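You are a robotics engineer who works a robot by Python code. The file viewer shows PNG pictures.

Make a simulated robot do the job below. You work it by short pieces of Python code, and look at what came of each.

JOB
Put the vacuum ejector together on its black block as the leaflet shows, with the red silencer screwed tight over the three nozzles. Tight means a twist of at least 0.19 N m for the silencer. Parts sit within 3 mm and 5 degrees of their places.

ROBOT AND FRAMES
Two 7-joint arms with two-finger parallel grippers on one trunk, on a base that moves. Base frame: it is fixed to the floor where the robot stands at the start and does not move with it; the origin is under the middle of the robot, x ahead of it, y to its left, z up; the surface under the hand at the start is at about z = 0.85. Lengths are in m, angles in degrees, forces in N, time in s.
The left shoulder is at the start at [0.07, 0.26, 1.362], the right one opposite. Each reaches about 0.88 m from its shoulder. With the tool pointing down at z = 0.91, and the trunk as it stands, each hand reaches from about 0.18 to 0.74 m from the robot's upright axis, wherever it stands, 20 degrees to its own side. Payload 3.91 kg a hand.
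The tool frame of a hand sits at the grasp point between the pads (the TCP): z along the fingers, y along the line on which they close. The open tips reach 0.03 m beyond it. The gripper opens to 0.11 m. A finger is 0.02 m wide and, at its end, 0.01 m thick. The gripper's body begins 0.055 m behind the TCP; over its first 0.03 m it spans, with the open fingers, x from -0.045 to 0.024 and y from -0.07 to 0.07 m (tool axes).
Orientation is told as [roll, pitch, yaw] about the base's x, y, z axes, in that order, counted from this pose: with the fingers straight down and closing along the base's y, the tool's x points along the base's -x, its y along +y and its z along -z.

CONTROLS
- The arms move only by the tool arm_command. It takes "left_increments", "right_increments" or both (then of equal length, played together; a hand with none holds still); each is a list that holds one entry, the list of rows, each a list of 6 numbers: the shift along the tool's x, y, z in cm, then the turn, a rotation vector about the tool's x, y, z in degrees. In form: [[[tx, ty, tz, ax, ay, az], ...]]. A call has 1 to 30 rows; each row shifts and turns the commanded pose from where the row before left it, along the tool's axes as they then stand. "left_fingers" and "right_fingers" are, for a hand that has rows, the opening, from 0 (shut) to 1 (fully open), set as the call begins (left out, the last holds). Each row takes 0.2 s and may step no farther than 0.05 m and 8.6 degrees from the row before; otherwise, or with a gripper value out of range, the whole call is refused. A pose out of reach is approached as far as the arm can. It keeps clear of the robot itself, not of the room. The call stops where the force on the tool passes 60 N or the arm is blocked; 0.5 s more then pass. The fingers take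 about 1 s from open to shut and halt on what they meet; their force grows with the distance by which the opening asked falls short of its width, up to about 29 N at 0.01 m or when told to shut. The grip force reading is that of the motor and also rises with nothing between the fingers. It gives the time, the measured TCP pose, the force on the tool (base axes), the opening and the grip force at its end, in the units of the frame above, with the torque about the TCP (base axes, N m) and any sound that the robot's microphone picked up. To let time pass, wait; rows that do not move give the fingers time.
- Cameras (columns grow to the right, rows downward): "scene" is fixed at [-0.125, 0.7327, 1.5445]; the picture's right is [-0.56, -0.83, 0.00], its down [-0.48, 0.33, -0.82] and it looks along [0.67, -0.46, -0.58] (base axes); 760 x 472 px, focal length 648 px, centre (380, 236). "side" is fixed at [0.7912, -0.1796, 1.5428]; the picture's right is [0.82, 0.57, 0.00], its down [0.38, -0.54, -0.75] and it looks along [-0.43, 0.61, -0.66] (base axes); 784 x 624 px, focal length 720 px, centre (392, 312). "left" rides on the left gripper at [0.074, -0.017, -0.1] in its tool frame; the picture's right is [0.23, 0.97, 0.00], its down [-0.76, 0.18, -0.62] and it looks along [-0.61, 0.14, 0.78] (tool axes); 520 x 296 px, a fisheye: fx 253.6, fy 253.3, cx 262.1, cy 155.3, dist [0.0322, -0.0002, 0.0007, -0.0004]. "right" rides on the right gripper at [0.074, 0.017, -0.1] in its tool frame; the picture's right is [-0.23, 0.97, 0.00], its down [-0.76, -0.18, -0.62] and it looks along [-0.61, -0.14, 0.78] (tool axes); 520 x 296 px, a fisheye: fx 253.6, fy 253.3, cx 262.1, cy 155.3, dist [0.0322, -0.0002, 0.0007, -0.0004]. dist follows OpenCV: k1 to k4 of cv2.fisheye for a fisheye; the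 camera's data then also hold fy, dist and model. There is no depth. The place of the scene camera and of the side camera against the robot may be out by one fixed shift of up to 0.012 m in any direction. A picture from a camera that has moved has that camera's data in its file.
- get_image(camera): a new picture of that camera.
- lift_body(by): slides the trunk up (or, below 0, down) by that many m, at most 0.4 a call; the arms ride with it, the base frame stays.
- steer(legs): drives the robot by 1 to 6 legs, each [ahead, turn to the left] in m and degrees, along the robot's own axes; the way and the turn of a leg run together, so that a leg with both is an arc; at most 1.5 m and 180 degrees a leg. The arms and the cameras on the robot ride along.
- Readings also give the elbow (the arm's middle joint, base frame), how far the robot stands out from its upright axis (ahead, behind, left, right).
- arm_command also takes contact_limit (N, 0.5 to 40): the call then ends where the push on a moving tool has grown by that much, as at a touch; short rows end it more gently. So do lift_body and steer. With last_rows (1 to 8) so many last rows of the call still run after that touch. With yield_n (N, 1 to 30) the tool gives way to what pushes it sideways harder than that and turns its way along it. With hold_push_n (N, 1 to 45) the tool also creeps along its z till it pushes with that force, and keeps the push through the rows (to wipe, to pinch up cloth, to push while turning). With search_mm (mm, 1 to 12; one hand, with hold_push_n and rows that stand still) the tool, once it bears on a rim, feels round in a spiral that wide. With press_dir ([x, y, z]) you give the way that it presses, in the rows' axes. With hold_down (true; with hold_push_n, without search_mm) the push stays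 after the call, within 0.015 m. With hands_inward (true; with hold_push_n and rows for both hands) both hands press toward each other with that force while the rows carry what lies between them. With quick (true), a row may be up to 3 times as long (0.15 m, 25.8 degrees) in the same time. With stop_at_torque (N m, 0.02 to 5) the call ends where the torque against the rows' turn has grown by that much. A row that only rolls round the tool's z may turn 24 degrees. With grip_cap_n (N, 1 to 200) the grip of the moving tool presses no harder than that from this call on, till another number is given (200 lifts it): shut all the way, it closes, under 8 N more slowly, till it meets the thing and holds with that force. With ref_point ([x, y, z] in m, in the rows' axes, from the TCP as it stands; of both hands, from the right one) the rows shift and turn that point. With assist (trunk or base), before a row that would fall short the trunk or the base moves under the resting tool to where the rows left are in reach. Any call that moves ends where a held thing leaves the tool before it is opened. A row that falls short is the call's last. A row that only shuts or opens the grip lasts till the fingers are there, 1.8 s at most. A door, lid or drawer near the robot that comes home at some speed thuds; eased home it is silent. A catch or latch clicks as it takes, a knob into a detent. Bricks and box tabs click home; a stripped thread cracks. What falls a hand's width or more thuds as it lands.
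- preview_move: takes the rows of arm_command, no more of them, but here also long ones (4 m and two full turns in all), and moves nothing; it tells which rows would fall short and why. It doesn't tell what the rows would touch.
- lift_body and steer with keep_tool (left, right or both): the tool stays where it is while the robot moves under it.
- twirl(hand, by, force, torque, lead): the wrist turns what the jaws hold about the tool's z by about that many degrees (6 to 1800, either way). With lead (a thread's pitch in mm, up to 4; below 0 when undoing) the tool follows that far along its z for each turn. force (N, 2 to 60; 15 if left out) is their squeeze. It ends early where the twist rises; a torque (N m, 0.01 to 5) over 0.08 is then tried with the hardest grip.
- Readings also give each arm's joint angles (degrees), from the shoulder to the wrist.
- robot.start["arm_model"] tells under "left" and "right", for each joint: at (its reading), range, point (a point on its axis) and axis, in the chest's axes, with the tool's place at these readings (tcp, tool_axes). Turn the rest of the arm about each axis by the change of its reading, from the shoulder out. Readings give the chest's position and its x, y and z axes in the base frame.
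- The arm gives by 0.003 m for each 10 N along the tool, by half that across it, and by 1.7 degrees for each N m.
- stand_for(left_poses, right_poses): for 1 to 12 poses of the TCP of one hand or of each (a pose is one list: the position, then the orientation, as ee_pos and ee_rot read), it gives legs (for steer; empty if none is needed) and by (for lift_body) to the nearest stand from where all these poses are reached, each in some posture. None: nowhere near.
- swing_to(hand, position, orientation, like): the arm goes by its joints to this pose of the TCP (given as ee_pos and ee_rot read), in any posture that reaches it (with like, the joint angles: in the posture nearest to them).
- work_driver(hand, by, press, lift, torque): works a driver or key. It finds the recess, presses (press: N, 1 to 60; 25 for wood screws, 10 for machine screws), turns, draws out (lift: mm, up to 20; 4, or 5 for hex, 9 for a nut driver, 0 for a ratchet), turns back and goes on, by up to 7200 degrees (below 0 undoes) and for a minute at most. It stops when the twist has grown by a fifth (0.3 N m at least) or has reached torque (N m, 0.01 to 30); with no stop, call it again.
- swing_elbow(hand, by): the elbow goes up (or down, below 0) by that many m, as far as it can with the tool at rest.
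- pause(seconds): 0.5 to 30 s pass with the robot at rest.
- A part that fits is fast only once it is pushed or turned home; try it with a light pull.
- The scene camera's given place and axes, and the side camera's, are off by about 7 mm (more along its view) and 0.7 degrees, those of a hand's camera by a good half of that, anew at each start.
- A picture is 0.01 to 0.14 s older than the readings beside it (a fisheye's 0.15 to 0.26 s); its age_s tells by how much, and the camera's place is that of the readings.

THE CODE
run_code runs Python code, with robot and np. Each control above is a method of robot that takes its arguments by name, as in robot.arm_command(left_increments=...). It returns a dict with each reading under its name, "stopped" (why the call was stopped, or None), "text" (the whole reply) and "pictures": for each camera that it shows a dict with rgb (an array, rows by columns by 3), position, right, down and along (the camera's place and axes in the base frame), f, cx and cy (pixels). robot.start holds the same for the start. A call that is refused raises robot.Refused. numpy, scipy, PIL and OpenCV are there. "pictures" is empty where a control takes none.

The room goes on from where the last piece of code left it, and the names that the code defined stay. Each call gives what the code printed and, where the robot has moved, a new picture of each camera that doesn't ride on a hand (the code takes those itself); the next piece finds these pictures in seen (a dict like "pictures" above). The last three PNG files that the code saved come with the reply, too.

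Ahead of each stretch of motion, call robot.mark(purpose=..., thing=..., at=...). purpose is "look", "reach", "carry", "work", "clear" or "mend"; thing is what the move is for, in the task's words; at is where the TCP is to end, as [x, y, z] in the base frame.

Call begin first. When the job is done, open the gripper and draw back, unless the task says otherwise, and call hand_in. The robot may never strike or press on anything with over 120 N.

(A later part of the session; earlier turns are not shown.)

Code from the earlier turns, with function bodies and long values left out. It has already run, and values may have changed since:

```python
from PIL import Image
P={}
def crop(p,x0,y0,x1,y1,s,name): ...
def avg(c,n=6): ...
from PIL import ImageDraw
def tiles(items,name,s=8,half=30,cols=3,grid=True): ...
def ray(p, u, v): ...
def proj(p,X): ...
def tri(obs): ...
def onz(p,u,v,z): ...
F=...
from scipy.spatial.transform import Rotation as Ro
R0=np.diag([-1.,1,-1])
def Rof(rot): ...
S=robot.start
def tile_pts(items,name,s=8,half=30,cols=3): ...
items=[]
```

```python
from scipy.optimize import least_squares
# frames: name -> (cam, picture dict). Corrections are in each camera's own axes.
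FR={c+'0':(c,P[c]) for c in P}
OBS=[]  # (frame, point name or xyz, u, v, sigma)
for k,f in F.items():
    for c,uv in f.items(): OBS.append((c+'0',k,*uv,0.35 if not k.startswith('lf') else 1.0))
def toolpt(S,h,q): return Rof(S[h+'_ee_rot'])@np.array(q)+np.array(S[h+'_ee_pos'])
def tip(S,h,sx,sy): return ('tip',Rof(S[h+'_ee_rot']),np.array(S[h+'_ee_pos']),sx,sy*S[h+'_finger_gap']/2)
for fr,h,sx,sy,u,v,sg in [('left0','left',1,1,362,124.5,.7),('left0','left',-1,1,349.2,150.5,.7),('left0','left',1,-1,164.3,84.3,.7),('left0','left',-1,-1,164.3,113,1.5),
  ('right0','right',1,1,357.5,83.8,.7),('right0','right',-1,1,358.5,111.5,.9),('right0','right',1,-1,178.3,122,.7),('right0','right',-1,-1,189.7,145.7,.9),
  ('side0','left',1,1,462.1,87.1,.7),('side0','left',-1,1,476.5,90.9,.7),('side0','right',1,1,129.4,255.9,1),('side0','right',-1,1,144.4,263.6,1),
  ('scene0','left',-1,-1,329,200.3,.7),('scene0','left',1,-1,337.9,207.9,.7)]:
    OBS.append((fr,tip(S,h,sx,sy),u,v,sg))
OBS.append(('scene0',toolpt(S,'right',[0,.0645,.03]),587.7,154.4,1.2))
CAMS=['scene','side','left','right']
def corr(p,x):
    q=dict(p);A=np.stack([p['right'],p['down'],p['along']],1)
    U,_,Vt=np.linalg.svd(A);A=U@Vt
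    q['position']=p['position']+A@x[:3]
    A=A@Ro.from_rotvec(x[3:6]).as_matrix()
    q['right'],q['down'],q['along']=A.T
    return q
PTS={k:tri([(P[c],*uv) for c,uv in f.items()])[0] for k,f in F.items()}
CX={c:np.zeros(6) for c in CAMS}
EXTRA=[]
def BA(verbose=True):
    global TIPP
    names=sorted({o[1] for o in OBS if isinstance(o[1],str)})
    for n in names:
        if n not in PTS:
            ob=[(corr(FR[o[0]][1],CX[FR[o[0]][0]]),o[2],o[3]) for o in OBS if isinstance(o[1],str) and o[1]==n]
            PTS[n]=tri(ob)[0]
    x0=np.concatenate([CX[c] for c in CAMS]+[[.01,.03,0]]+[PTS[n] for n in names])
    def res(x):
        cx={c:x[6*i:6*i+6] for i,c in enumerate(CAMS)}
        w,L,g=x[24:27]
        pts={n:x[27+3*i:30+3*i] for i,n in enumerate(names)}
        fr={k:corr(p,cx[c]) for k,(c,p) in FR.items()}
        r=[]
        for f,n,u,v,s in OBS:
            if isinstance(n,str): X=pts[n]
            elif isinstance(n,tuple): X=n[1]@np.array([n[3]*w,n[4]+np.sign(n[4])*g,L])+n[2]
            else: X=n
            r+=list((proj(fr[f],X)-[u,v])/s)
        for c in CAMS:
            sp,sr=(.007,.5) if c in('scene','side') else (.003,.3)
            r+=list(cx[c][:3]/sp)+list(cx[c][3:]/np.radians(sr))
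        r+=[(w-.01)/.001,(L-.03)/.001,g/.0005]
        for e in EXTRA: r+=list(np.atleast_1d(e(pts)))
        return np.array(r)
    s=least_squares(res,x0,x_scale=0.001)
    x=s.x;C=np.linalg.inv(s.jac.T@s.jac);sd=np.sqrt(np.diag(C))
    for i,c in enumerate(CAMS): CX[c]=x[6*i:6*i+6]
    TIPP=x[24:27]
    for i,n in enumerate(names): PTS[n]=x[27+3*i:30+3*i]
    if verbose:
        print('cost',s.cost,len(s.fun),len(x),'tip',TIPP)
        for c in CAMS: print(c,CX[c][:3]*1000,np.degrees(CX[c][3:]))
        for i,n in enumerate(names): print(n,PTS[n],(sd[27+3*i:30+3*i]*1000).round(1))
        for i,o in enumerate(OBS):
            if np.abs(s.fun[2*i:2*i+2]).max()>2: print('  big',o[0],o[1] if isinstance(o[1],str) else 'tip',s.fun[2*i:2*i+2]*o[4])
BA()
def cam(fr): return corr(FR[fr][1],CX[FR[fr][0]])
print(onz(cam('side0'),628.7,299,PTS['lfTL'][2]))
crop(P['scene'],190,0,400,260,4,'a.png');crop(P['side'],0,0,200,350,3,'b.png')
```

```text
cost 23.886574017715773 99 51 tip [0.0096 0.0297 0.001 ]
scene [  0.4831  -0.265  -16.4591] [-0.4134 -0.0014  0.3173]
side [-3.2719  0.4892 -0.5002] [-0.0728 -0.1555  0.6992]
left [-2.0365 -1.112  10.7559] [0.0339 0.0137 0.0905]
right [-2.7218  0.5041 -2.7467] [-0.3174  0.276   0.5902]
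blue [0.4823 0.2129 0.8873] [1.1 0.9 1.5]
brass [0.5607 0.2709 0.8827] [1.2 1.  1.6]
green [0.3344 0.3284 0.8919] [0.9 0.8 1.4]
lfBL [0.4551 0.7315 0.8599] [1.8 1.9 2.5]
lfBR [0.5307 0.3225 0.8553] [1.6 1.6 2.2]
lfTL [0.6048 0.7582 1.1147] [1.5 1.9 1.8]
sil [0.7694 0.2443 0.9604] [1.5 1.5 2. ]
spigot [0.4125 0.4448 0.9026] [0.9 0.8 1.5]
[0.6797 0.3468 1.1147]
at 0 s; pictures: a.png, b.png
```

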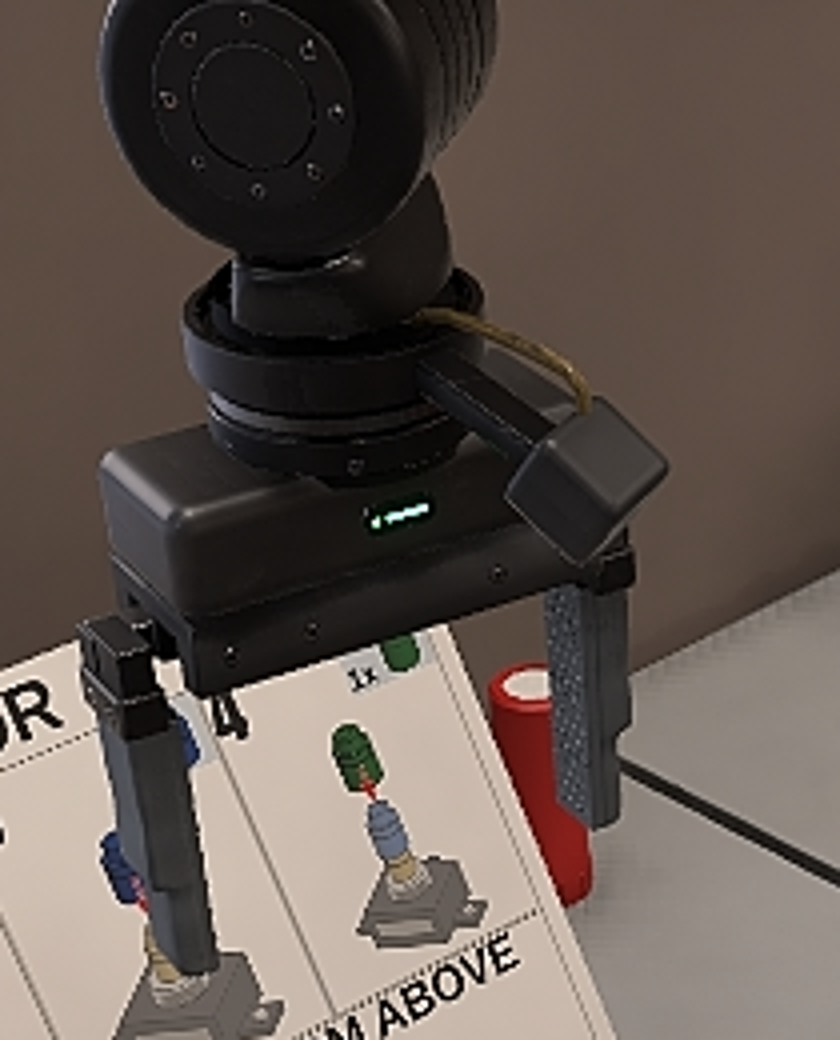

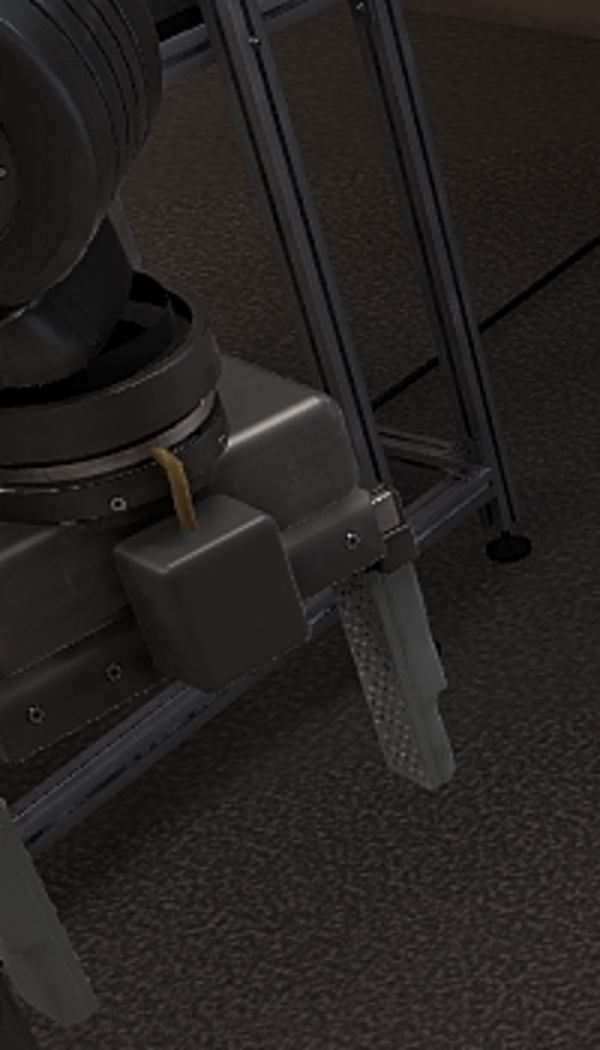

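```python
sd=cam('side0');sc=cam('scene0')
print('table edge',onz(sd,160,497,.853),onz(sd,405,181,.853),onz(sc,585,319,.853),'back',onz(sd,769,260,.853),onz(sd,748,620,.853))
poses=[[.5607,.2709,.885,0,0,-75],[.4823,.2129,.885,0,0,-75],[.3344,.3284,.885,0,0,-75],[.4125,.4448,.93,0,0,-75],[.4125,.4448,1.1,0,0,-75],[.7694,.2443,.93,0,0,-75],[.7694,.2443,1.02,0,0,-75]]
print(robot.stand_for(left_poses=poses))
print(robot.stand_for(left_poses=poses[:5]))
def circ(c,r,z,n=24):
    a=np.linspace(0,2*np.pi,n,endpoint=False)
    return np.stack([c[0]+r*np.cos(a),c[1]+r*np.sin(a),np.full(n,z)],1)
# sizes from the side picture
for k,w,wt,vb in [('brass',18.6,12.3,477.3),('blue',22.3,14.7,481.8),('green',22.8,16,369.6),('spigot',26.8,6.9,328)]:
    X=PTS[k];d=(X-sd['position'])@sd['along']
    D=w*(d+.008)/sd['f']
    zs=np.linspace(.83,.9,141);vb_=[proj(sd,circ(X,D/2,z,90))[:,1].max() for z in zs]
    print(k,'D',D,'top D',wt*d/sd['f'],'bottom z',np.interp(vb,vb_[::-1],zs[::-1]),'top z',X[2])
X=PTS['sil']
tile_pts([(P['side'],636,554,proj(sd,np.vstack([circ(X,.02,X[2]-.002),circ(X,.021,.853),circ(X,.021,.87)])))],'a.png',s=8,half=58,cols=1)
```

```text
table edge [0.3029 0.0503 0.853 ] [0.1581 0.7608 0.853 ] [0.3   0.053 0.853] back [0.7592 0.8805 0.853 ] [0.8827 0.2758 0.853 ]
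{'stopped': None, 'text': 'legs: [[0.0, -63.4], [0.1677, 0.0], [0.0, 33.4]]\nby: -0.1', 'legs': [[0.0, -63.4], [0.1677, 0.0], [0.0, 33.4]], 'by': -0.1, 'pictures': {}}
{'stopped': None, 'text': 'legs: []\nby: -0.1', 'legs': [], 'by': -0.1, 'pictures': {}}
brass D 0.021205281363811477 top D 0.01388627552836679 bottom z 0.8519504274973487 top z 0.8826735712594176
blue D 0.025274746245919213 top D 0.01649771139571837 bottom z 0.851776696232936 top z 0.8873376737328521
green D 0.029996454321465197 top D 0.02087248897682231 bottom z 0.8527205443231867 top z 0.8918973456638858
spigot D 0.03639022376430732 top D 0.009292511312265819 bottom z 0.8817172337569589 top z 0.9025932023134569
at 0 s; pictures: scene, side, a.png
```

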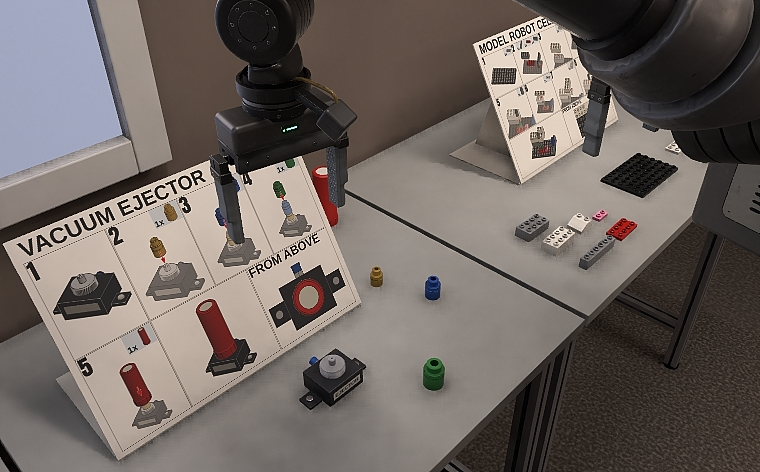

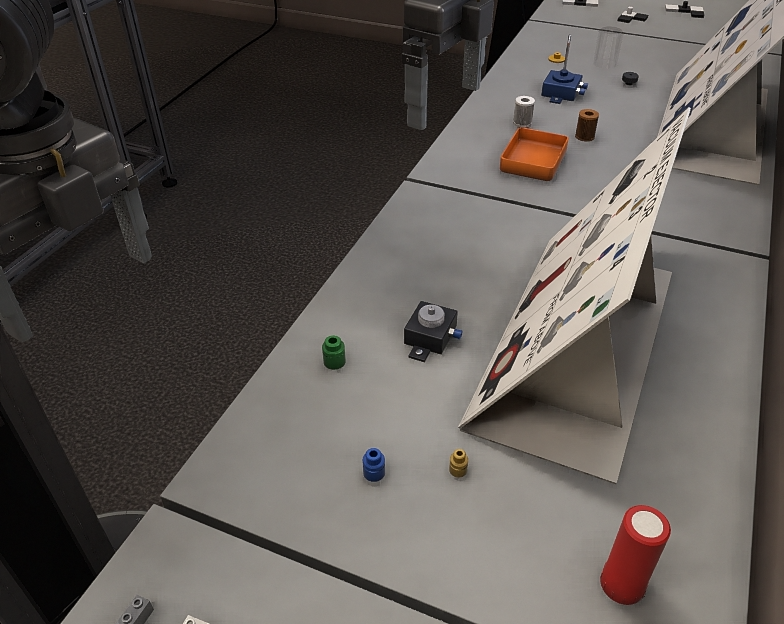

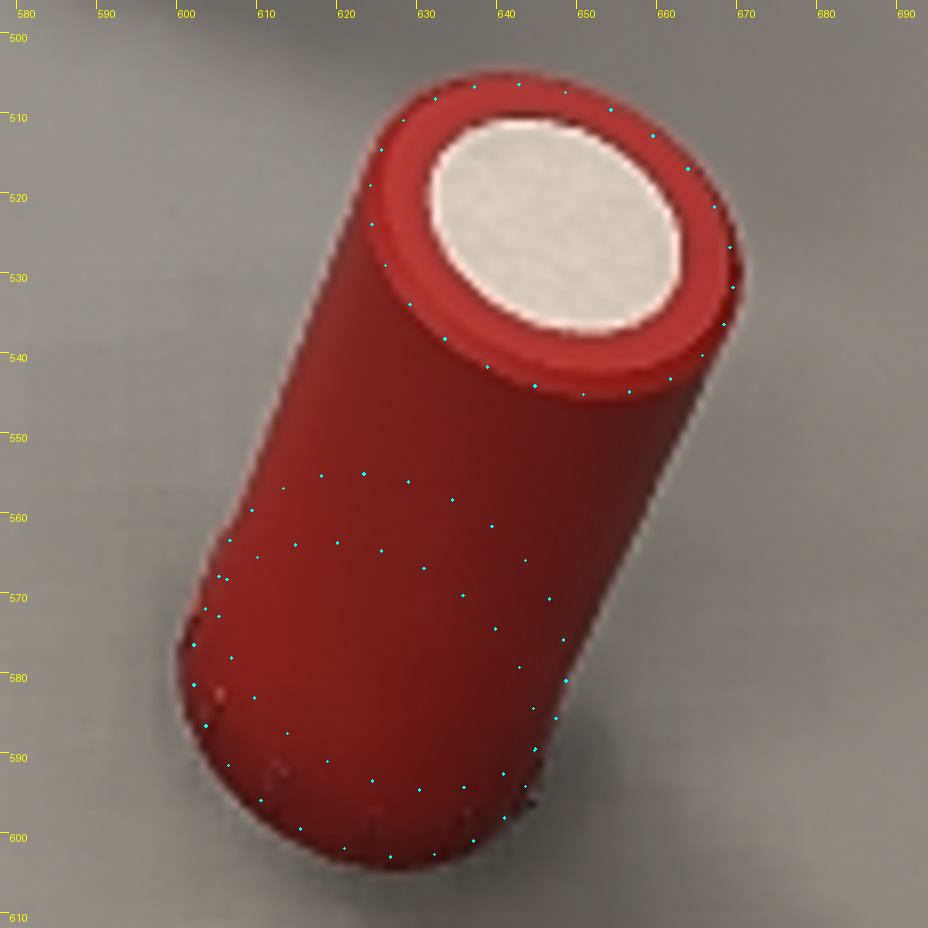

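```python
AM=robot.start['arm_model']['left']
def fk(q,AM=AM):
    R=np.eye(3);t=np.zeros(3);pts=[]
    for i in range(7):
        p=np.array(AM['point'][i]);a=np.array(AM['axis'][i]);a=a/np.linalg.norm(a)
        pts.append(R@p+t)
        Ri=Ro.from_rotvec(a*np.radians(q[i]-AM['at'][i])).as_matrix()
        t=R@(p-Ri@p)+t;R=R@Ri
    return R@np.array(AM['tcp'])+t,R@np.array(AM['tool_axes']).T,np.array(pts)
rng=np.array(AM['range'])
def ik(pos,yaw,base,q0=None):
    bx,by,bh,bz=base
    Rb=Ro.from_euler('z',bh,degrees=True).as_matrix();tb=np.array([bx,by,bz])
    p=Rb.T@(np.array(pos)-tb);Rt=Rb.T@Rof([0,0,yaw])
    q0=np.array(AM['at'] if q0 is None else q0,float)
    def r(q):
        t,R,_=fk(q)
        return np.concatenate([(t-p)*1000,Ro.from_matrix(R@Rt.T).as_rotvec()*300,(q-q0)*.01])
    s=least_squares(r,np.clip(q0,rng[:,0]+2.1,rng[:,1]-2.1),bounds=(rng[:,0]+2,rng[:,1]-2))
    return s.x,np.linalg.norm(s.fun[:6]),fk(s.x)[2]@Rb.T+tb
for bh in (0,-10,-15,-20,-25,-30):
  for bz in (1.26,1.2):
    q,e,pts=ik([.7694,.2443,.935],-60,(0,0,bh,bz))
    print(bh,bz,q.round(0),round(e,1),pts[3].round(2))
for yaw in (-75,-30):
    print(robot.stand_for(left_poses=[[.7694,.2443,.935,0,0,yaw]])['text'])
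a=np.clip((P['side']['rgb']/255)**.5*255,0,255)
crop(a,0,300,260,624,3.5,'a.png')
a=np.clip((P['scene']['rgb']/255)**.5*255,0,255)
crop(a,440,0,760,472,2.5,'b.png')
for z in (0,.1,.2,.3): print(onz(sd,100,514,z),onz(sd,145,512,z))
```

```text
0 1.26 [-64. 145.  39.  89. -36.  15.  88.] 202.3 [0.37 0.46 1.38]
0 1.2 [-64. 145.  46.  86. -43.  17.  85.] 180.7 [0.37 0.46 1.32]
-10 1.26 [-64. 145.  29.  83. -35.  21.  91.] 126.5 [0.44 0.39 1.38]
-10 1.2 [-64. 145.  37.  79. -45.  24.  87.] 103.0 [0.44 0.39 1.32]
-15 1.26 [-64. 145.  23.  80. -33.  25.  94.] 91.7 [0.48 0.36 1.37]
-15 1.2 [-64. 145.  31.  74. -44.  28.  88.] 66.9 [0.48 0.35 1.32]
-20 1.26 [-64. 145.  14.  77. -28.  29.  97.] 60.1 [0.5  0.32 1.37]
-20 1.2 [-64. 145.  22.  70. -41.  34.  90.] 33.2 [0.5  0.31 1.31]
-25 1.26 [-64. 145.   4.  76. -20.  32. 103.] 33.1 [0.53 0.28 1.37]
-25 1.2 [-64. 145.  11.  67. -34.  41.  94.] 2.5 [0.53 0.27 1.31]
-30 1.26 [-64. 142.  -4.  75. -14.  34. 105.] 12.7 [0.55 0.25 1.36]
-30 1.2 [-59. 138.   7.  72. -34.  38.  93.] 0.0 [0.54 0.27 1.32]
legs: [[0.0, -63.4], [0.1677, 0.0], [0.0, 33.4]]
by: -0.2
legs: [[0.0, -63.4], [0.1677, 0.0], [0.0, 33.4]]
by: -0.2
[-0.3833  0.2206  0.    ] [-0.2956  0.2871 -0.    ]
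[-0.3073  0.1945  0.1   ] [-0.2253  0.2567  0.1   ]
[-0.2313  0.1684  0.2   ] [-0.155   0.2262  0.2   ]
[-0.1553  0.1423  0.3   ] [-0.0847  0.1958  0.3   ]
at 0 s; pictures: scene, side, a.png, b.png
```

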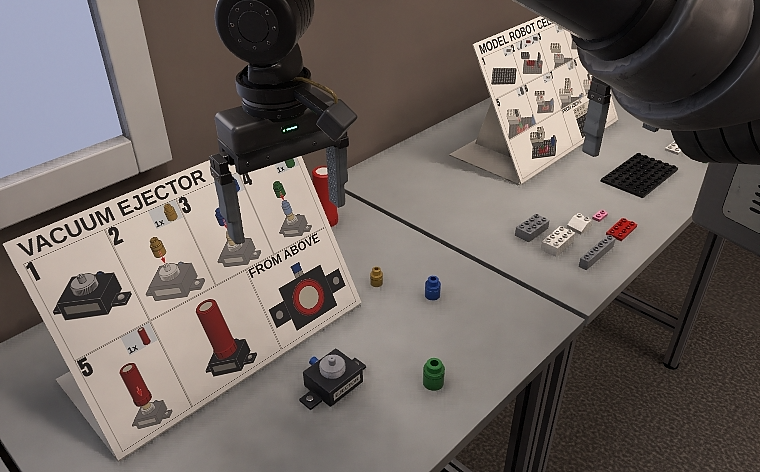

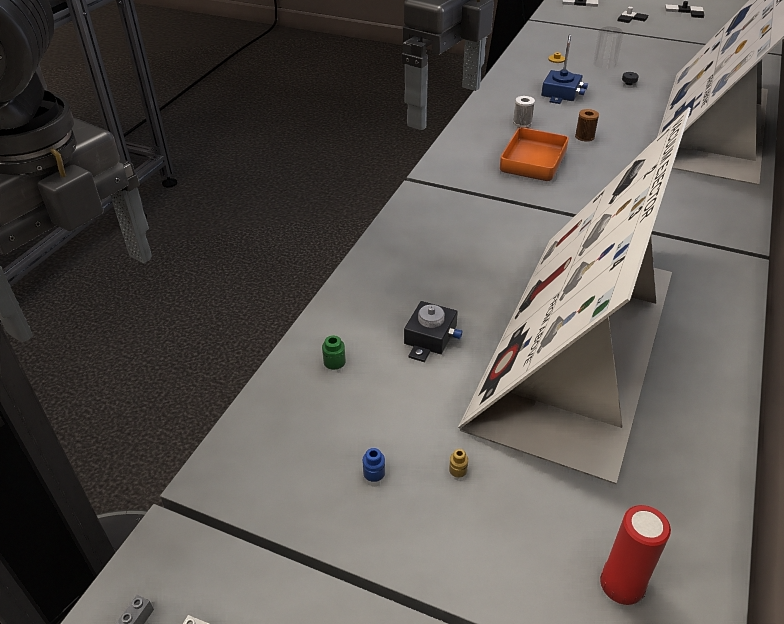

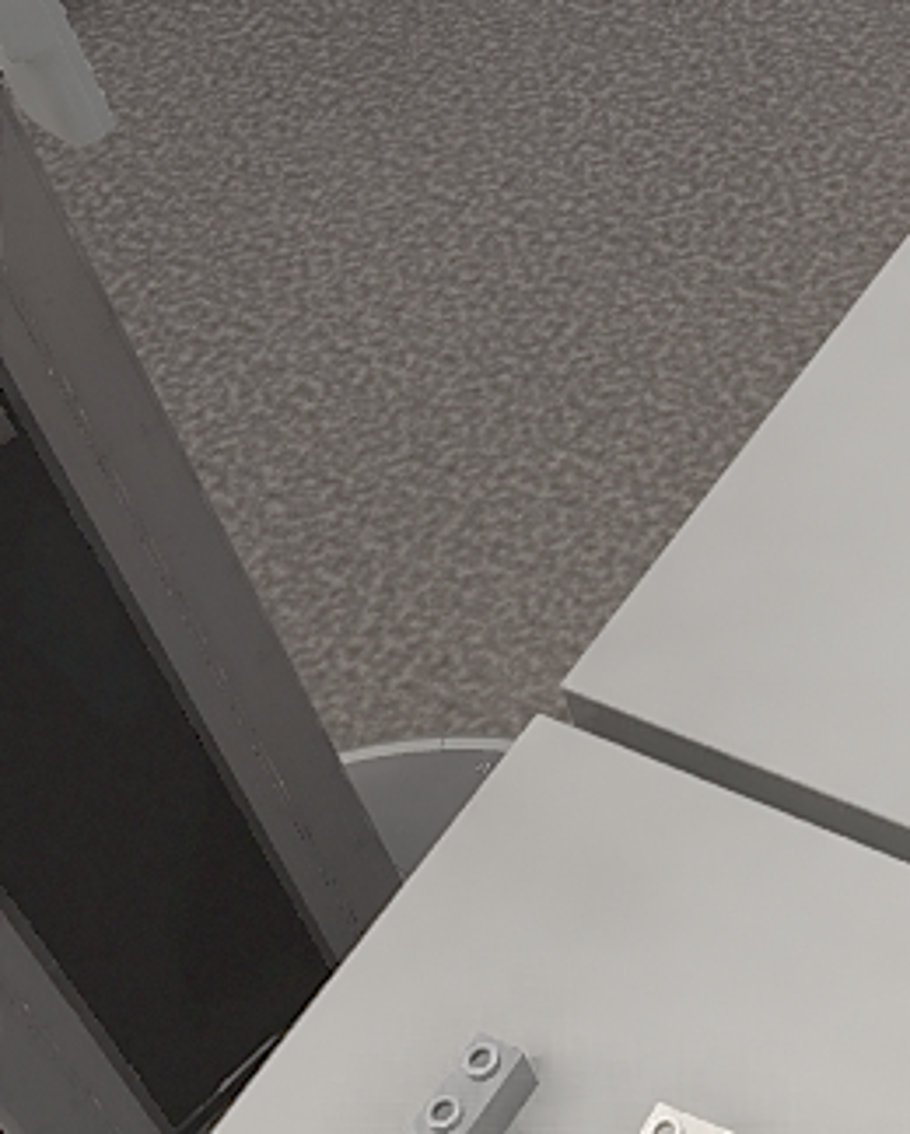

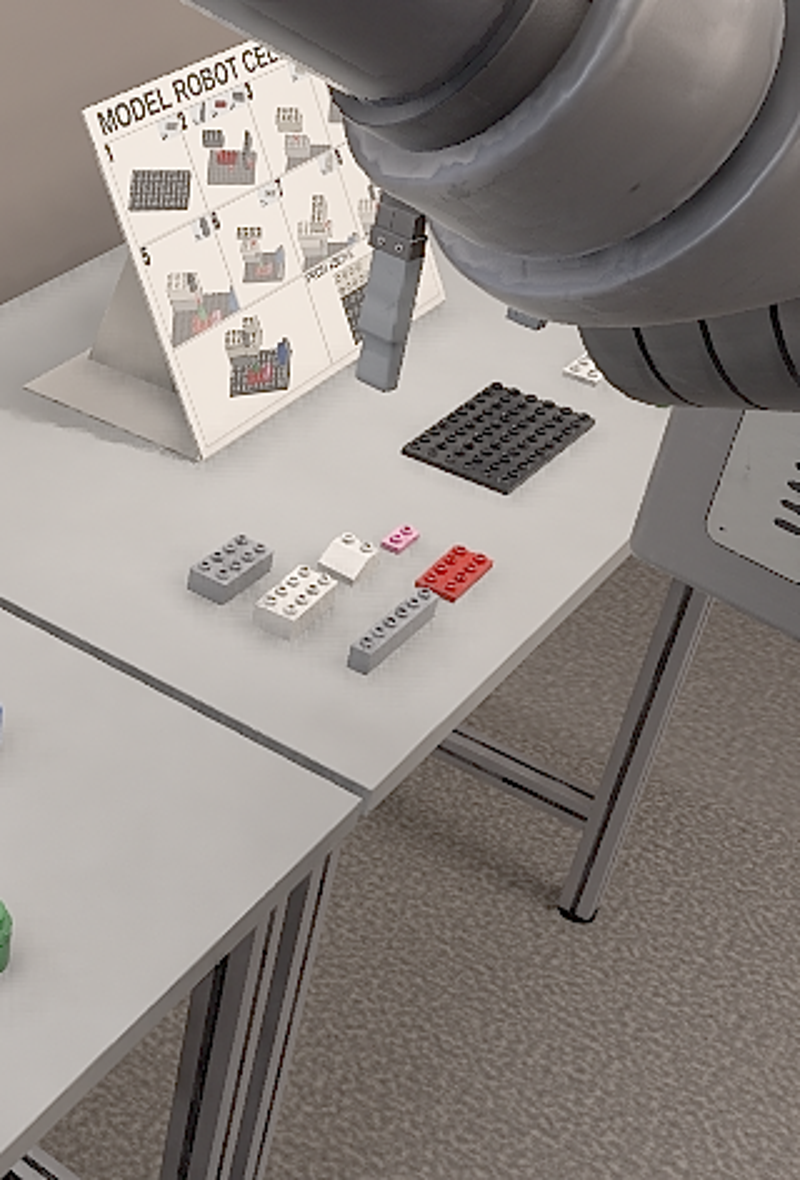

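```python
T={'brass':[.5607,.2709,.886],'blue':[.4823,.2129,.886],'green':[.3344,.3284,.886],'greenup':[.3344,.3284,.98],'blk':[.4125,.4448,.93],'blkup':[.4125,.4448,1.08],'sil':[.7694,.2443,.94],'silup':[.7694,.2443,1.0]}
def margin(q): return np.minimum(q-rng[:,0],rng[:,1]-q)
for base in [(0,0,0,1.36),(0,0,0,1.26),(0,0,-15,1.3),(0,0,-20,1.3),(0,0,-35,1.3),(0,0,-35,1.2),(0,0,-45,1.3),(0,0,-45,1.25),(.075,-.15,-30,1.26),(.04,-.15,-45,1.26),(.04,-.12,-60,1.26)]:
    print(base)
    for k,p in T.items():
        q,e,pts=ik(p,-75,base)
        print('   ',k,q.round(0),round(e,1),'m',margin(q).min().round(0),pts[3].round(2))
```

```text
(0, 0, 0, 1.36)
    brass [-64. 145.  20. 110. -23.   2.  79.] 170.5 m 2.0 [0.37 0.47 1.47]
    blue [-64. 145.  22. 121. -24.  -4.  85.] 173.0 m 2.0 [0.37 0.47 1.47]
    green [-64. 145.   2. 131. -13. -16.  78.] 108.9 m 2.0 [0.36 0.48 1.47]
    greenup [-64. 145.  12. 135. -25. -19.  87.] 28.1 m 2.0 [0.36 0.47 1.47]
    blk [-64. 141.  -0. 113. -14.  -3.  69.] 41.7 m 2.0 [0.35 0.5  1.46]
    blkup [-47. 130.  15. 120. -44.   6.  69.] 0.0 m 17.0 [0.27 0.54 1.51]
    sil [-64. 145.  31.  93. -27.  11.  75.] 249.6 m 2.0 [0.37 0.46 1.48]
    silup [-64. 145.  36.  91. -32.  14.  74.] 218.0 m 2.0 [0.37 0.46 1.48]
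(0, 0, 0, 1.26)
    brass [-64. 145.  31. 108. -34.   6.  81.] 99.3 m 2.0 [0.37 0.46 1.38]
    blue [-64. 145.  34. 121. -36.  -1.  90.] 102.6 m 2.0 [0.37 0.46 1.38]
    green [-64. 145.  13. 135. -26. -19.  87.] 23.4 m 2.0 [0.37 0.47 1.37]
    greenup [-51. 145.  18. 142. -36. -10.  96.] 4.0 m 2.0 [0.33 0.47 1.43]
    blk [-56. 131.  15. 117. -38.   1.  68.] 0.0 m 10.0 [0.3  0.54 1.38]
    blkup [-30. 131.  15. 122. -53.  19.  70.] 0.0 m 16.0 [0.22 0.54 1.47]
    sil [-64. 145.  40.  89. -37.  15.  72.] 200.2 m 2.0 [0.37 0.46 1.38]
    silup [-64. 145.  46.  86. -44.  17.  70.] 179.3 m 2.0 [0.37 0.46 1.38]
(0, 0, -15, 1.3)
    brass [-64. 145.   7. 109. -19.   3.  89.] 48.0 m 2.0 [0.47 0.36 1.41]
    blue [-64. 145.  13. 123. -23.  -8.  97.] 58.5 m 2.0 [0.47 0.36 1.41]
    green [-64. 120.  -0. 138. -24. -30.  76.] 27.7 m 2.0 [0.4  0.5  1.36]
    greenup [-54. 145. -22. 142.  -0. -21.  79.] 29.0 m 2.0 [0.45 0.38 1.45]
    blk [-32. 104. -11. 121. -46.  -9.  60.] 0.0 m 23.0 [0.3  0.57 1.36]
    blkup [  1. 120. -25. 130. -54.   9.  66.] 0.0 m 14.0 [0.24 0.55 1.48]
    sil [-64. 145.  19.  83. -27.  22.  81.] 110.6 m 2.0 [0.48 0.36 1.41]
    silup [-64. 145.  26.  78. -37.  26.  77.] 80.1 m 2.0 [0.48 0.35 1.41]
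(0, 0, -20, 1.3)
    brass [-64. 144.  -0. 110. -14.   1.  91.] 31.2 m 2.0 [0.5  0.33 1.41]
    blue [-64. 145.   6. 124. -18. -11.  99.] 42.4 m 2.0 [0.5  0.32 1.41]
    green [ -9.  74. -22. 140. -82. -34.  85.] 0.0 m 2.0 [0.29 0.56 1.18]
    greenup [-50. 136. -30. 142.  -0. -21.  74.] 37.7 m 2.0 [0.45 0.4  1.45]
    blk [-21. 111. -36. 123. -30.  -9.  60.] 0.0 m 21.0 [0.34 0.54 1.4 ]
    blkup [  9. 126. -43. 132. -45.   8.  64.] 0.0 m 12.0 [0.25 0.52 1.51]
    sil [-64. 145.  11.  81. -23.  25.  85.] 80.7 m 2.0 [0.5  0.32 1.41]
    silup [-64. 145.  17.  75. -33.  31.  80.] 47.4 m 2.0 [0.5  0.32 1.41]
(0, 0, -35, 1.3)
    brass [-56. 109.   3. 113. -36.  -8.  79.] 0.0 m 10.0 [0.51 0.4  1.34]
    blue [-64. 122.   0. 129. -24. -23.  94.] 6.1 m 2.0 [0.55 0.33 1.36]
    green [-37. 102. -56. 140.   4. -40.  54.] 0.0 m 4.0 [0.46 0.45 1.33]
    greenup [ -9. 117. -80. 142.  -0. -21.  54.] 43.9 m 2.0 [0.43 0.44 1.44]
    blk [-19. 116. -79. 123.   9.  -9.  54.] 0.0 m 21.0 [0.45 0.43 1.43]
    blkup [ 27. 138. -82. 132. -33.   8.  52.] 0.0 m 9.0 [0.27 0.46 1.54]
    sil [-64. 133.  -3.  77. -17.  29.  87.] 17.1 m 2.0 [0.57 0.26 1.39]
    silup [-59. 131.   3.  75. -31.  33.  79.] 0.0 m 7.0 [0.56 0.27 1.4 ]
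(0, 0, -35, 1.2)
    brass [-20. 109. -14. 122. -51.  -2.  82.] 0.0 m 22.0 [0.47 0.43 1.3 ]
    blue [-37. 108.   7. 140. -58. -13. 103.] 0.0 m 4.0 [0.49 0.41 1.28]
    green [ -8. 118. -81. 142.  -0. -20.  54.] 46.5 m 2.0 [0.43 0.44 1.35]
    greenup [ -4. 140. -84. 142.  -0.   6.  54.] 72.9 m 2.0 [0.38 0.38 1.47]
    blk [ 16. 131. -87. 130. -18.   1.  52.] 0.0 m 14.0 [0.33 0.46 1.42]
    blkup [ 45. 145. -62. 131. -64.  25.  51.] 0.0 m 2.0 [0.18 0.48 1.42]
    sil [-52. 132.   0.  77. -34.  36.  77.] 0.0 m 14.0 [0.55 0.28 1.33]
    silup [-44. 135.  -3.  77. -38.  40.  75.] 0.0 m 12.0 [0.53 0.28 1.37]
(0, 0, -45, 1.3)
    brass [-29. 108. -40. 116. -19.  -9.  77.] 0.0 m 28.0 [0.54 0.35 1.37]
    blue [-33. 101. -28. 132. -32. -27.  87.] 0.0 m 12.0 [0.54 0.36 1.33]
    green [-58.  98. -64. 138.  40. -35.  38.] 0.0 m 6.0 [0.52 0.38 1.3 ]
    greenup [  29.  123. -123.  142.    0.  -21.   43.] 30.9 m 2.0 [0.39 0.44 1.45]
    blk [-36. 109. -93. 120.  40.  -7.  52.] 0.0 m 24.0 [0.53 0.36 1.38]
    blkup [ 75. 145. -84. 127. -82.   8.  43.] 13.5 m 2.0 [0.21 0.5  1.38]
    sil [-55. 116.  -4.  77. -30.  26.  75.] 0.0 m 11.0 [0.58 0.27 1.37]
    silup [-41. 117. -11.  80. -38.  28.  72.] 0.0 m 25.0 [0.57 0.28 1.41]
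(0, 0, -45, 1.25)
    brass [-17. 114. -49. 121. -20.  -6.  79.] 0.0 m 23.0 [0.53 0.34 1.37]
    blue [-19. 109. -39. 138. -32. -24.  91.] 0.0 m 6.0 [0.53 0.35 1.34]
    green [  40.  116. -133.  142.    0.  -31.   43.] 9.2 m 2.0 [0.4  0.46 1.35]
    greenup [  20.  132. -116.  142.    0.   -8.   43.] 48.7 m 2.0 [0.38 0.41 1.46]
    blk [  17.  125. -116.  124.    4.   -1.   46.] 0.0 m 20.0 [0.42 0.41 1.43]
    blkup [ 67. 145. -76. 126. -82.  16.  44.] 25.8 m 2.0 [0.22 0.49 1.37]
    sil [-43. 116. -10.  80. -37.  27.  72.] 0.0 m 23.0 [0.57 0.28 1.35]
    silup [-32. 120. -15.  82. -42.  31.  71.] 0.0 m 27.0 [0.55 0.29 1.39]
(0.075, -0.15, -30, 1.26)
    brass [-21. 114. -48. 117. -19.  -3.  63.] 0.0 m 27.0 [0.5  0.32 1.37]
    blue [-19. 111. -50. 134. -20. -21.  67.] 0.0 m 10.0 [0.49 0.32 1.36]
    green [-40. 107. -90. 131.  42. -18.  30.] 0.0 m 13.0 [0.5  0.33 1.32]
    greenup [  51.  143. -108.  139.  -39.   -7.   32.] 0.0 m 4.0 [0.2  0.37 1.43]
    blk [ -10.  117. -104.  109.   22.    9.   42.] 0.0 m 30.0 [0.46 0.34 1.4 ]
    blkup [ 30. 144. -93. 113. -32.  25.  27.] 0.0 m 3.0 [0.26 0.33 1.51]
    sil [-50. 121.  -6.  81. -32.  27.  65.] 0.0 m 16.0 [0.57 0.24 1.36]
    silup [-39. 123. -10.  83. -38.  31.  63.] 0.0 m 24.0 [0.56 0.24 1.4 ]
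(0.04, -0.15, -45, 1.26)
    brass [-22. 114. -81. 111.  14.   3.  64.] 0.0 m 33.0 [0.56 0.2  1.38]
    blue [-22. 114. -83. 128.  16. -15.  59.] 0.0 m 16.0 [0.56 0.2  1.37]
    green [-64.  93. -88. 120.  65. -12.  36.] 0.0 m 2.0 [0.53 0.26 1.25]
    greenup [ -14.  105. -145.  128.   65.   -0.   29.] 0.0 m 2.0 [0.53 0.25 1.35]
    blk [  55.  136. -131.   97.  -22.   17.   22.] 0.0 m 11.0 [0.31 0.34 1.39]
    blkup [  29.  145. -122.  103.  -10.   33.   28.] 0.0 m 2.0 [0.33 0.27 1.51]
    sil [-23. 111. -45.  77. -23.  32.  63.] 0.0 m 36.0 [0.57 0.19 1.36]
    silup [-14. 117. -50.  80. -27.  36.  62.] 0.0 m 30.0 [0.56 0.19 1.4 ]
(0.04, -0.12, -60, 1.26)
    brass [-56. 102. -89. 107.  55.  -3.  72.] 0.0 m 10.0 [0.65 0.1  1.29]
    blue [-61. 101. -84. 126.  58. -15.  55.] 0.0 m 5.0 [0.65 0.1  1.28]
    green [ -64.   73. -100.  112.   78.  -12.   38.] 0.0 m 2.0 [0.54 0.24 1.2 ]
    greenup [ -64.   81. -112.  121.   82.   -5.   37.] 41.4 m 2.0 [0.58 0.2  1.23]
    blk [ -64.   74. -111.   83.   82.   -6.   68.] 17.6 m 2.0 [0.55 0.23 1.21]
    blkup [  35.  145. -145.   95.   -2.   38.   32.] 36.7 m 2.0 [0.4  0.23 1.49]
    sil [ -2. 112. -95.  80.   7.  32.  77.] 0.0 m 35.0 [0.61 0.13 1.37]
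    silup [ 11. 120. -94.  83. -10.  36.  67.] 0.0 m 27.0 [0.58 0.15 1.42]
at 0 s; pictures: none, as the robot has not moved
```

```python
qn=[110,30,-100,110,-67,10,0]
for base in [(0,0,0,1.36),(0,0,0,1.3),(0,0,0,1.26),(0,0,-15,1.3),(0,0,-25,1.3),(0,0,-25,1.2),(0,0,-30,1.26)]:
    print(base)
    for k,p in T.items():
        q,e,pts=ik(p,-75,base,qn)
        print('   ',k,q.round(0),round(e,1),'m',margin(q).min().round(0),pts[3].round(2))
def rows_between(p0,R0_,poses):
    rows=[];p=np.array(p0,float);R=R0_
    for p1,R1 in poses:
        rows.append(list(R.T@(np.array(p1)-p)*100)+list(np.degrees(Ro.from_matrix(R.T@R1).as_rotvec())))
        p=np.array(p1,float);R=R1
    return [[float(x) for x in r] for r in rows]
rows=rows_between(S['left_ee_pos'],Rof(S['left_ee_rot']),[([.5,.3,1.08],Rof([0,0,-75])),([.555,.265,.98],Rof([0,0,-75])),([.56,.27,.886],Rof([0,0,-75]))])
print(robot.preview_move(left_increments=[rows])['text'])
```

```text
(0, 0, 0, 1.36)
    brass [  74.   28. -104.   71.  -65.   -7.   59.] 0.0 m 19.0 [0.4  0.41 1.26]
    blue [  73.   28. -106.   92.  -66.  -16.   78.] 0.0 m 18.0 [0.4  0.41 1.25]
    green [  72.   51. -117.  120.  -58.  -30.   78.] 0.0 m 24.0 [0.31 0.54 1.27]
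    greenup [  88.   53. -120.  134.  -67.  -22.   92.] 0.0 m 10.0 [0.32 0.54 1.34]
    blk [  81.   62. -115.  105.  -60.  -12.   55.] 0.0 m 24.0 [0.27 0.58 1.32]
    blkup [ 104.   67. -112.  118.  -79.    0.   65.] 0.0 m 5.0 [0.24 0.6  1.39]
    sil [  80.   -0. -145.   18.  -45.   42.   60.] 59.4 m 2.0 [0.44 0.24 1.27]
    silup [  86.   -0. -145.   20.  -51.   45.   58.] 49.6 m 2.0 [0.44 0.24 1.31]
(0, 0, 0, 1.3)
    brass [  81.   30. -105.   80.  -69.   -4.   65.] 0.0 m 15.0 [0.41 0.42 1.24]
    blue [  81.   29. -107.  100.  -70.  -12.   85.] 0.0 m 14.0 [0.41 0.42 1.24]
    green [  82.   52. -119.  129.  -64.  -26.   87.] 0.0 m 15.0 [0.32 0.54 1.25]
    greenup [  99.   53. -120.  141.  -71.  -13.   99.] 0.0 m 3.0 [0.32 0.55 1.32]
    blk [  90.   65. -114.  111.  -67.   -8.   60.] 0.0 m 17.0 [0.26 0.59 1.29]
    blkup [ 119.   66. -120.  120.  -82.    9.   66.] 0.0 m 2.0 [0.23 0.59 1.37]
    sil [  86.   -0. -145.   20.  -51.   45.   58.] 49.6 m 2.0 [0.44 0.24 1.25]
    silup [  91.   -0. -145.   22.  -55.   48.   55.] 44.5 m 2.0 [0.45 0.24 1.28]
(0, 0, 0, 1.26)
    brass [  85.   31. -105.   84.  -72.   -2.   68.] 0.0 m 12.0 [0.41 0.43 1.23]
    blue [  86.   30. -107.  104.  -72.   -8.   89.] 0.0 m 12.0 [0.41 0.42 1.23]
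    green [  89.   53. -120.  135.  -68.  -21.   93.] 0.0 m 9.0 [0.32 0.54 1.24]
    greenup [ 122.   45. -145.  142.  -53.   -8.   98.] 6.1 m 2.0 [0.32 0.52 1.39]
    blk [  96.   66. -113.  115.  -73.   -5.   62.] 0.0 m 11.0 [0.25 0.59 1.27]
    blkup [ 131.   64. -127.  120.  -82.   15.   67.] 0.0 m 2.0 [0.22 0.59 1.37]
    sil [  89.   -0. -145.   22.  -54.   47.   56.] 45.7 m 2.0 [0.45 0.24 1.23]
    silup [  95.    0. -145.   24.  -59.   49.   54.] 43.6 m 2.0 [0.45 0.24 1.27]
(0, 0, -15, 1.3)
    brass [  82.   54. -109.   98.  -65.   -8.   73.] 0.0 m 19.0 [0.45 0.45 1.25]
    blue [  82.   49. -112.  115.  -66.  -17.   93.] 0.0 m 18.0 [0.46 0.42 1.25]
    green [  81.   73. -127.  138.  -58.  -34.   85.] 0.0 m 6.0 [0.35 0.54 1.26]
    greenup [ 116.   76. -145.  142.  -66.  -15.   89.] 35.3 m 2.0 [0.33 0.55 1.33]
    blk [  92.   91. -117.  120.  -68.  -12.   57.] 0.0 m 16.0 [0.26 0.59 1.29]
    blkup [ 139.   80. -145.  126.  -82.    4.   72.] 68.4 m 2.0 [0.3  0.57 1.35]
    sil [  86.   17. -145.   23.  -55.   47.   54.] 0.1 m 2.0 [0.51 0.23 1.25]
    silup [  94.   19. -142.   32.  -61.   44.   52.] 0.0 m 5.0 [0.51 0.24 1.3 ]
(0, 0, -25, 1.3)
    brass [  83.   69. -114.  106.  -61.  -10.   75.] 0.0 m 23.0 [0.46 0.45 1.27]
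    blue [  83.   63. -118.  123.  -62.  -21.   95.] 0.0 m 21.0 [0.48 0.42 1.26]
    green [  78.   89. -132.  140.  -49.  -38.   76.] 0.0 m 4.0 [0.35 0.54 1.27]
    greenup [-42. 128. -41. 142.  -0. -21.  68.] 43.2 m 2.0 [0.45 0.42 1.44]
    blk [  90.  109. -116.  122.  -68.  -13.   51.] 0.0 m 16.0 [0.24 0.58 1.29]
    blkup [ 63. 115. -65. 133. -82.   8.  60.] 0.0 m 2.0 [0.22 0.58 1.37]
    sil [  86.   42. -111.   42.  -72.   15.   43.] 0.0 m 12.0 [0.54 0.29 1.27]
    silup [  93.   44. -111.   46.  -77.   15.   44.] 0.0 m 7.0 [0.54 0.3  1.31]
(0, 0, -25, 1.2)
    brass [  99.   73. -112.  115.  -76.   -3.   81.] 0.0 m 8.0 [0.45 0.47 1.21]
    blue [ 100.   67. -116.  134.  -75.   -9.  105.] 0.0 m 9.0 [0.47 0.44 1.22]
    green [-41. 129. -42. 142.  -0. -19.  68.] 45.8 m 2.0 [0.45 0.42 1.35]
    greenup [-21. 145. -55. 142.  -1.   5.  68.] 72.1 m 2.0 [0.38 0.37 1.47]
    blk [ 77. 112. -84. 131. -82.  -0.  59.] 0.0 m 2.0 [0.22 0.58 1.23]
    blkup [ 156.   65. -145.  142.  -82.   26.  105.] 189.4 m 2.0 [0.4  0.47 1.35]
    sil [  98.   44. -113.   48.  -81.   16.   44.] 0.0 m 3.0 [0.54 0.3  1.23]
    silup [ 108.   42. -125.   50.  -82.   25.   45.] 0.0 m 2.0 [0.53 0.3  1.28]
(0, 0, -30, 1.26)
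    brass [  91.   79. -116.  113.  -67.   -9.   77.] 0.0 m 17.0 [0.46 0.46 1.25]
    blue [  90.   73. -120.  131.  -67.  -19.   99.] 0.0 m 13.0 [0.49 0.43 1.25]
    green [-43. 112. -44. 142.  -1. -35.  61.] 16.6 m 2.0 [0.46 0.45 1.33]
    greenup [-21. 128. -63. 142.  -0. -10.  61.] 61.0 m 2.0 [0.42 0.42 1.45]
    blk [  90.  120. -106.  126.  -77.   -9.   51.] 0.0 m 7.0 [0.22 0.57 1.25]
    blkup [ 62. 126. -62. 133. -82.  15.  57.] 0.0 m 2.0 [0.2  0.55 1.37]
    sil [  92.   54. -109.   54.  -76.   11.   47.] 0.0 m 8.0 [0.55 0.32 1.26]
    silup [ 100.   54. -111.   56.  -82.   12.   47.] 0.0 m 2.0 [0.55 0.32 1.29]
left hand would fall short: row 2, 3 (row 2: joint 1, 2 at its end (1 is at the shoulder); short by 0.11 m and 0.0 degrees; another posture of the arm reaches the last pose; with assist the robot looks for a place from which the rows are in reach)
at 0 s; pictures: scene, side
```

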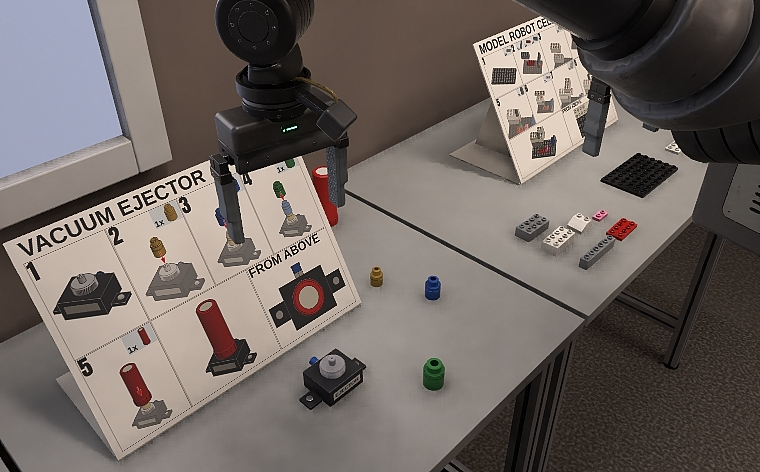

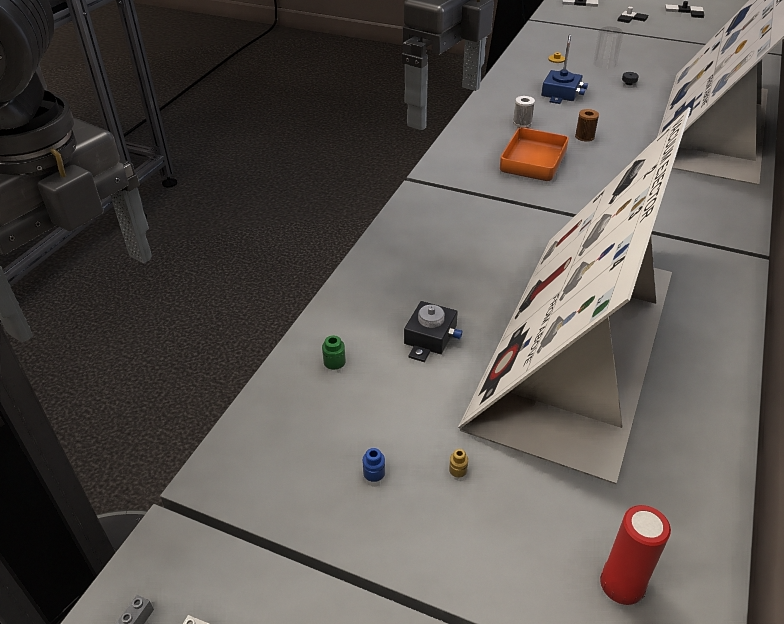

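```python
BR=PTS['lfBR'].copy();BL=PTS['lfBL'].copy();TL=PTS['lfTL'].copy();TR=np.array([.6797,.3468,1.1147])
a,b=np.meshgrid(np.linspace(0,1,85),np.linspace(0,1,62));a=a.reshape(-1,1);b=b.reshape(-1,1)
LEAF=(1-b)*((1-a)*BR+a*BL)+b*((1-a)*TR+a*TL)
def boxd(Q,lo,hi): return np.linalg.norm(np.maximum(0,np.maximum(np.array(lo)-Q,Q-np.array(hi))),axis=1).min()
def hand_clear(t,R,gap=.11,cloud=None):
    Q=((LEAF if cloud is None else cloud)-t)@R
    return min(boxd(Q,[-.011,-gap/2-.016,-.075],[.011,gap/2+.016,.03]),boxd(Q,[-.026,-.062,-.12],[.026,.062,-.055]),boxd(Q,[-.055,-.025,-.12],[0,.025,-.06]),
      boxd(Q,[.05,-.045,-.145],[.11,.008,-.082]),boxd(Q,[-.06,-.06,-.25],[.06,.06,-.12]))
q0=np.array(AM['at'])
for tgt in ([.5,.29,1.05],[.45,.31,1.08],[.53,.28,1.02],[.42,.36,1.1]):
    q1,e,_=ik(tgt,-75,(0,0,0,1.3625),qn)
    print(tgt,q1.round(0),e)
    for s in np.linspace(0,1,9):
        t,R,pts=fk(q0+(q1-q0)*s);t=t+[0,0,1.3625]
        print('  ',t.round(3),R[:,2].round(2),(pts[3]+[0,0,1.3625]).round(2),round(hand_clear(t,R),3))
for yaw in (-60,-70,-75,-80,-90): print(yaw,[round(hand_clear(np.array([.5607,.2709,z]),Rof([0,0,yaw]),.05),3) for z in (.886,.92,.96,1.0)])
```

```text
[0.5, 0.29, 1.05] [  94.   40. -107.  106.  -75.   -1.   80.] 0.002673830078471515
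   [0.389 0.499 1.195] [ 0.  0. -1.] [0.18 0.57 1.55] 0.228
   [0.358 0.54  1.168] [ 0.05 -0.08 -1.  ] [0.12 0.61 1.5 ] 0.235
   [0.34  0.542 1.119] [ 0.08 -0.2  -0.98] [0.09 0.63 1.44] 0.221
   [0.344 0.508 1.066] [ 0.08 -0.31 -0.95] [0.09 0.64 1.37] 0.188
   [0.365 0.451 1.026] [ 0.04 -0.41 -0.91] [0.13 0.63 1.31] 0.149
   [0.395 0.386 1.006] [-0.02 -0.43 -0.9 ] [0.19 0.61 1.28] 0.114
   [0.427 0.33  1.004] [-0.07 -0.38 -0.92] [0.26 0.58 1.28] 0.088
   [0.46  0.295 1.018] [-0.08 -0.23 -0.97] [0.33 0.53 1.31] 0.069
   [0.5  0.29 1.05] [-0. -0. -1.] [0.38 0.48 1.38] 0.054
[0.45, 0.31, 1.08] [ 100.   46. -110.  119.  -76.    0.   87.] 0.0032548877767540545
   [0.389 0.499 1.195] [ 0.  0. -1.] [0.18 0.57 1.55] 0.228
   [0.353 0.535 1.171] [ 0.04 -0.08 -1.  ] [0.12 0.61 1.51] 0.242
   [0.331 0.532 1.128] [ 0.07 -0.19 -0.98] [0.09 0.63 1.45] 0.234
   [0.331 0.496 1.083] [ 0.07 -0.3  -0.95] [0.09 0.64 1.38] 0.208
   [0.348 0.441 1.051] [ 0.04 -0.39 -0.92] [0.12 0.63 1.33] 0.176
   [0.371 0.381 1.036] [-0.02 -0.42 -0.91] [0.18 0.62 1.3 ] 0.149
   [0.395 0.332 1.037] [-0.07 -0.36 -0.93] [0.24 0.59 1.3 ] 0.13
   [0.42  0.306 1.051] [-0.07 -0.22 -0.97] [0.31 0.56 1.34] 0.117
   [0.45 0.31 1.08] [-0. -0. -1.] [0.35 0.51 1.4 ] 0.107
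[0.53, 0.28, 1.02] [  90.   36. -106.   96.  -74.   -2.   74.] 0.002274339535785975
   [0.389 0.499 1.195] [ 0.  0. -1.] [0.18 0.57 1.55] 0.228
   [0.361 0.545 1.165] [ 0.06 -0.09 -0.99] [0.12 0.61 1.5 ] 0.23
   [0.345 0.55  1.111] [ 0.09 -0.2  -0.98] [0.09 0.63 1.43] 0.212
   [0.35  0.519 1.052] [ 0.09 -0.32 -0.94] [0.1  0.64 1.36] 0.175
   [0.374 0.461 1.006] [ 0.05 -0.41 -0.91] [0.14 0.63 1.3 ] 0.131
   [0.407 0.392 0.98 ] [-0.02 -0.44 -0.9 ] [0.2  0.6  1.26] 0.09
   [0.444 0.332 0.974] [-0.08 -0.38 -0.92] [0.27 0.56 1.26] 0.059
   [0.483 0.292 0.986] [-0.08 -0.23 -0.97] [0.34 0.52 1.29] 0.036
   [0.53 0.28 1.02] [-0. -0. -1.] [0.39 0.46 1.35] 0.028
[0.42, 0.36, 1.1] [ 105.   56. -111.  125.  -78.    2.   83.] 0.0032505825560044275
   [0.389 0.499 1.195] [ 0.  0. -1.] [0.18 0.57 1.55] 0.228
   [0.35  0.535 1.178] [ 0.04 -0.06 -1.  ] [0.12 0.6  1.52] 0.247
   [0.325 0.536 1.142] [ 0.06 -0.16 -0.99] [0.08 0.63 1.46] 0.245
   [0.32  0.508 1.102] [ 0.07 -0.26 -0.96] [0.08 0.64 1.41] 0.224
   [0.332 0.461 1.072] [ 0.04 -0.34 -0.94] [0.1  0.64 1.36] 0.196
   [0.352 0.411 1.057] [-0.   -0.37 -0.93] [0.15 0.63 1.33] 0.171
   [0.374 0.371 1.058] [-0.04 -0.33 -0.94] [0.21 0.61 1.33] 0.152
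   [0.396 0.352 1.071] [-0.05 -0.2  -0.98] [0.26 0.59 1.36] 0.141
   [0.42 0.36 1.1 ] [-0. -0. -1.] [0.3  0.56 1.41] 0.134
-60 [np.float64(0.01), np.float64(0.01), np.float64(0.022), np.float64(0.032)]
-70 [np.float64(0.014), np.float64(0.019), np.float64(0.023), np.float64(0.038)]
-75 [np.float64(0.01), np.float64(0.024), np.float64(0.026), np.float64(0.039)]
-80 [np.float64(0.006), np.float64(0.023), np.float64(0.03), np.float64(0.041)]
-90 [np.float64(0.006), np.float64(0.016), np.float64(0.036), np.float64(0.048)]
at 0 s; pictures: none, as the robot has not moved
```

```python
def cyld(Q,r,z0,z1):
    return np.hypot(np.maximum(0,np.hypot(Q[:,0],Q[:,1])-r),np.maximum(0,np.maximum(z0-Q[:,2],Q[:,2]-z1))).min()
def hand_clear(t,R,gap=.11,cloud=None):
    Q=((LEAF if cloud is None else cloud)-t)@R
    return np.array([boxd(Q,[-.011,-gap/2-.016,-.075],[.011,gap/2+.016,.03]),boxd(Q,[-.026,-.062,-.12],[.026,.062,-.055]),boxd(Q,[-.055,-.025,-.12],[0,.025,-.06]),
      boxd(Q,[.05,-.045,-.145],[.11,.008,-.082]),cyld(Q,.047,-.16,-.12),cyld(Q,.06,-.25,-.15)])
print(hand_clear(np.array([.5607,.2709,.886]),Rof([0,0,-75]),.05))
LOG=[]
def show(r):
    global ST
    ST=r;LOG.append(r)
    print(r['text'] if r.get('stopped') else '\n'.join(l for l in r['text'].split('\n') if not l.startswith(('right_','chest axes','stands','trunk'))))
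    return r
SN={}
def snap(tag,cams=('left','side','scene'),n=3):
    for c in cams: FR[c+tag]=(c,avg(c,n))
    SN[tag]=ST
robot.mark(purpose="reach",thing="brass nozzle",at=[.5607,.2709,.886])
q1,e,_=ik([.5,.29,1.05],-75,(0,0,0,1.3625),qn)
show(robot.swing_to(hand='left',position=[.5,.29,1.05],orientation=[0,0,-75],like=[float(x) for x in q1]))
snap('1')
crop(FR['left1'][1],0,0,520,296,2.5,'a.png')
```

```text
[0.0407 0.0237 0.0536 0.036  0.0364 0.0368]
t: 4.5
left_ee_pos: [0.4997, 0.2905, 1.0493]
left_ee_rot: [-0.1, 0.0, -75.0]
left_ft_force: [1.0, 0.6, -0.6]
left_moment: [0.02, -0.03, -0.02]
left_finger_gap: 0.1099
left_grasp_force: 0.1
left_joint angles: [95.5, 39.7, -109.5, 105.7, -73.5, -0.2, 80.3]
left_elbow: [0.3786, 0.4784, 1.385]
robot x, y, heading: [0.0011, 0.0002, -0.0]
chest position: [-0.0007, 0.0009, 1.3651]
at 4 s; pictures: scene, side, a.png
```

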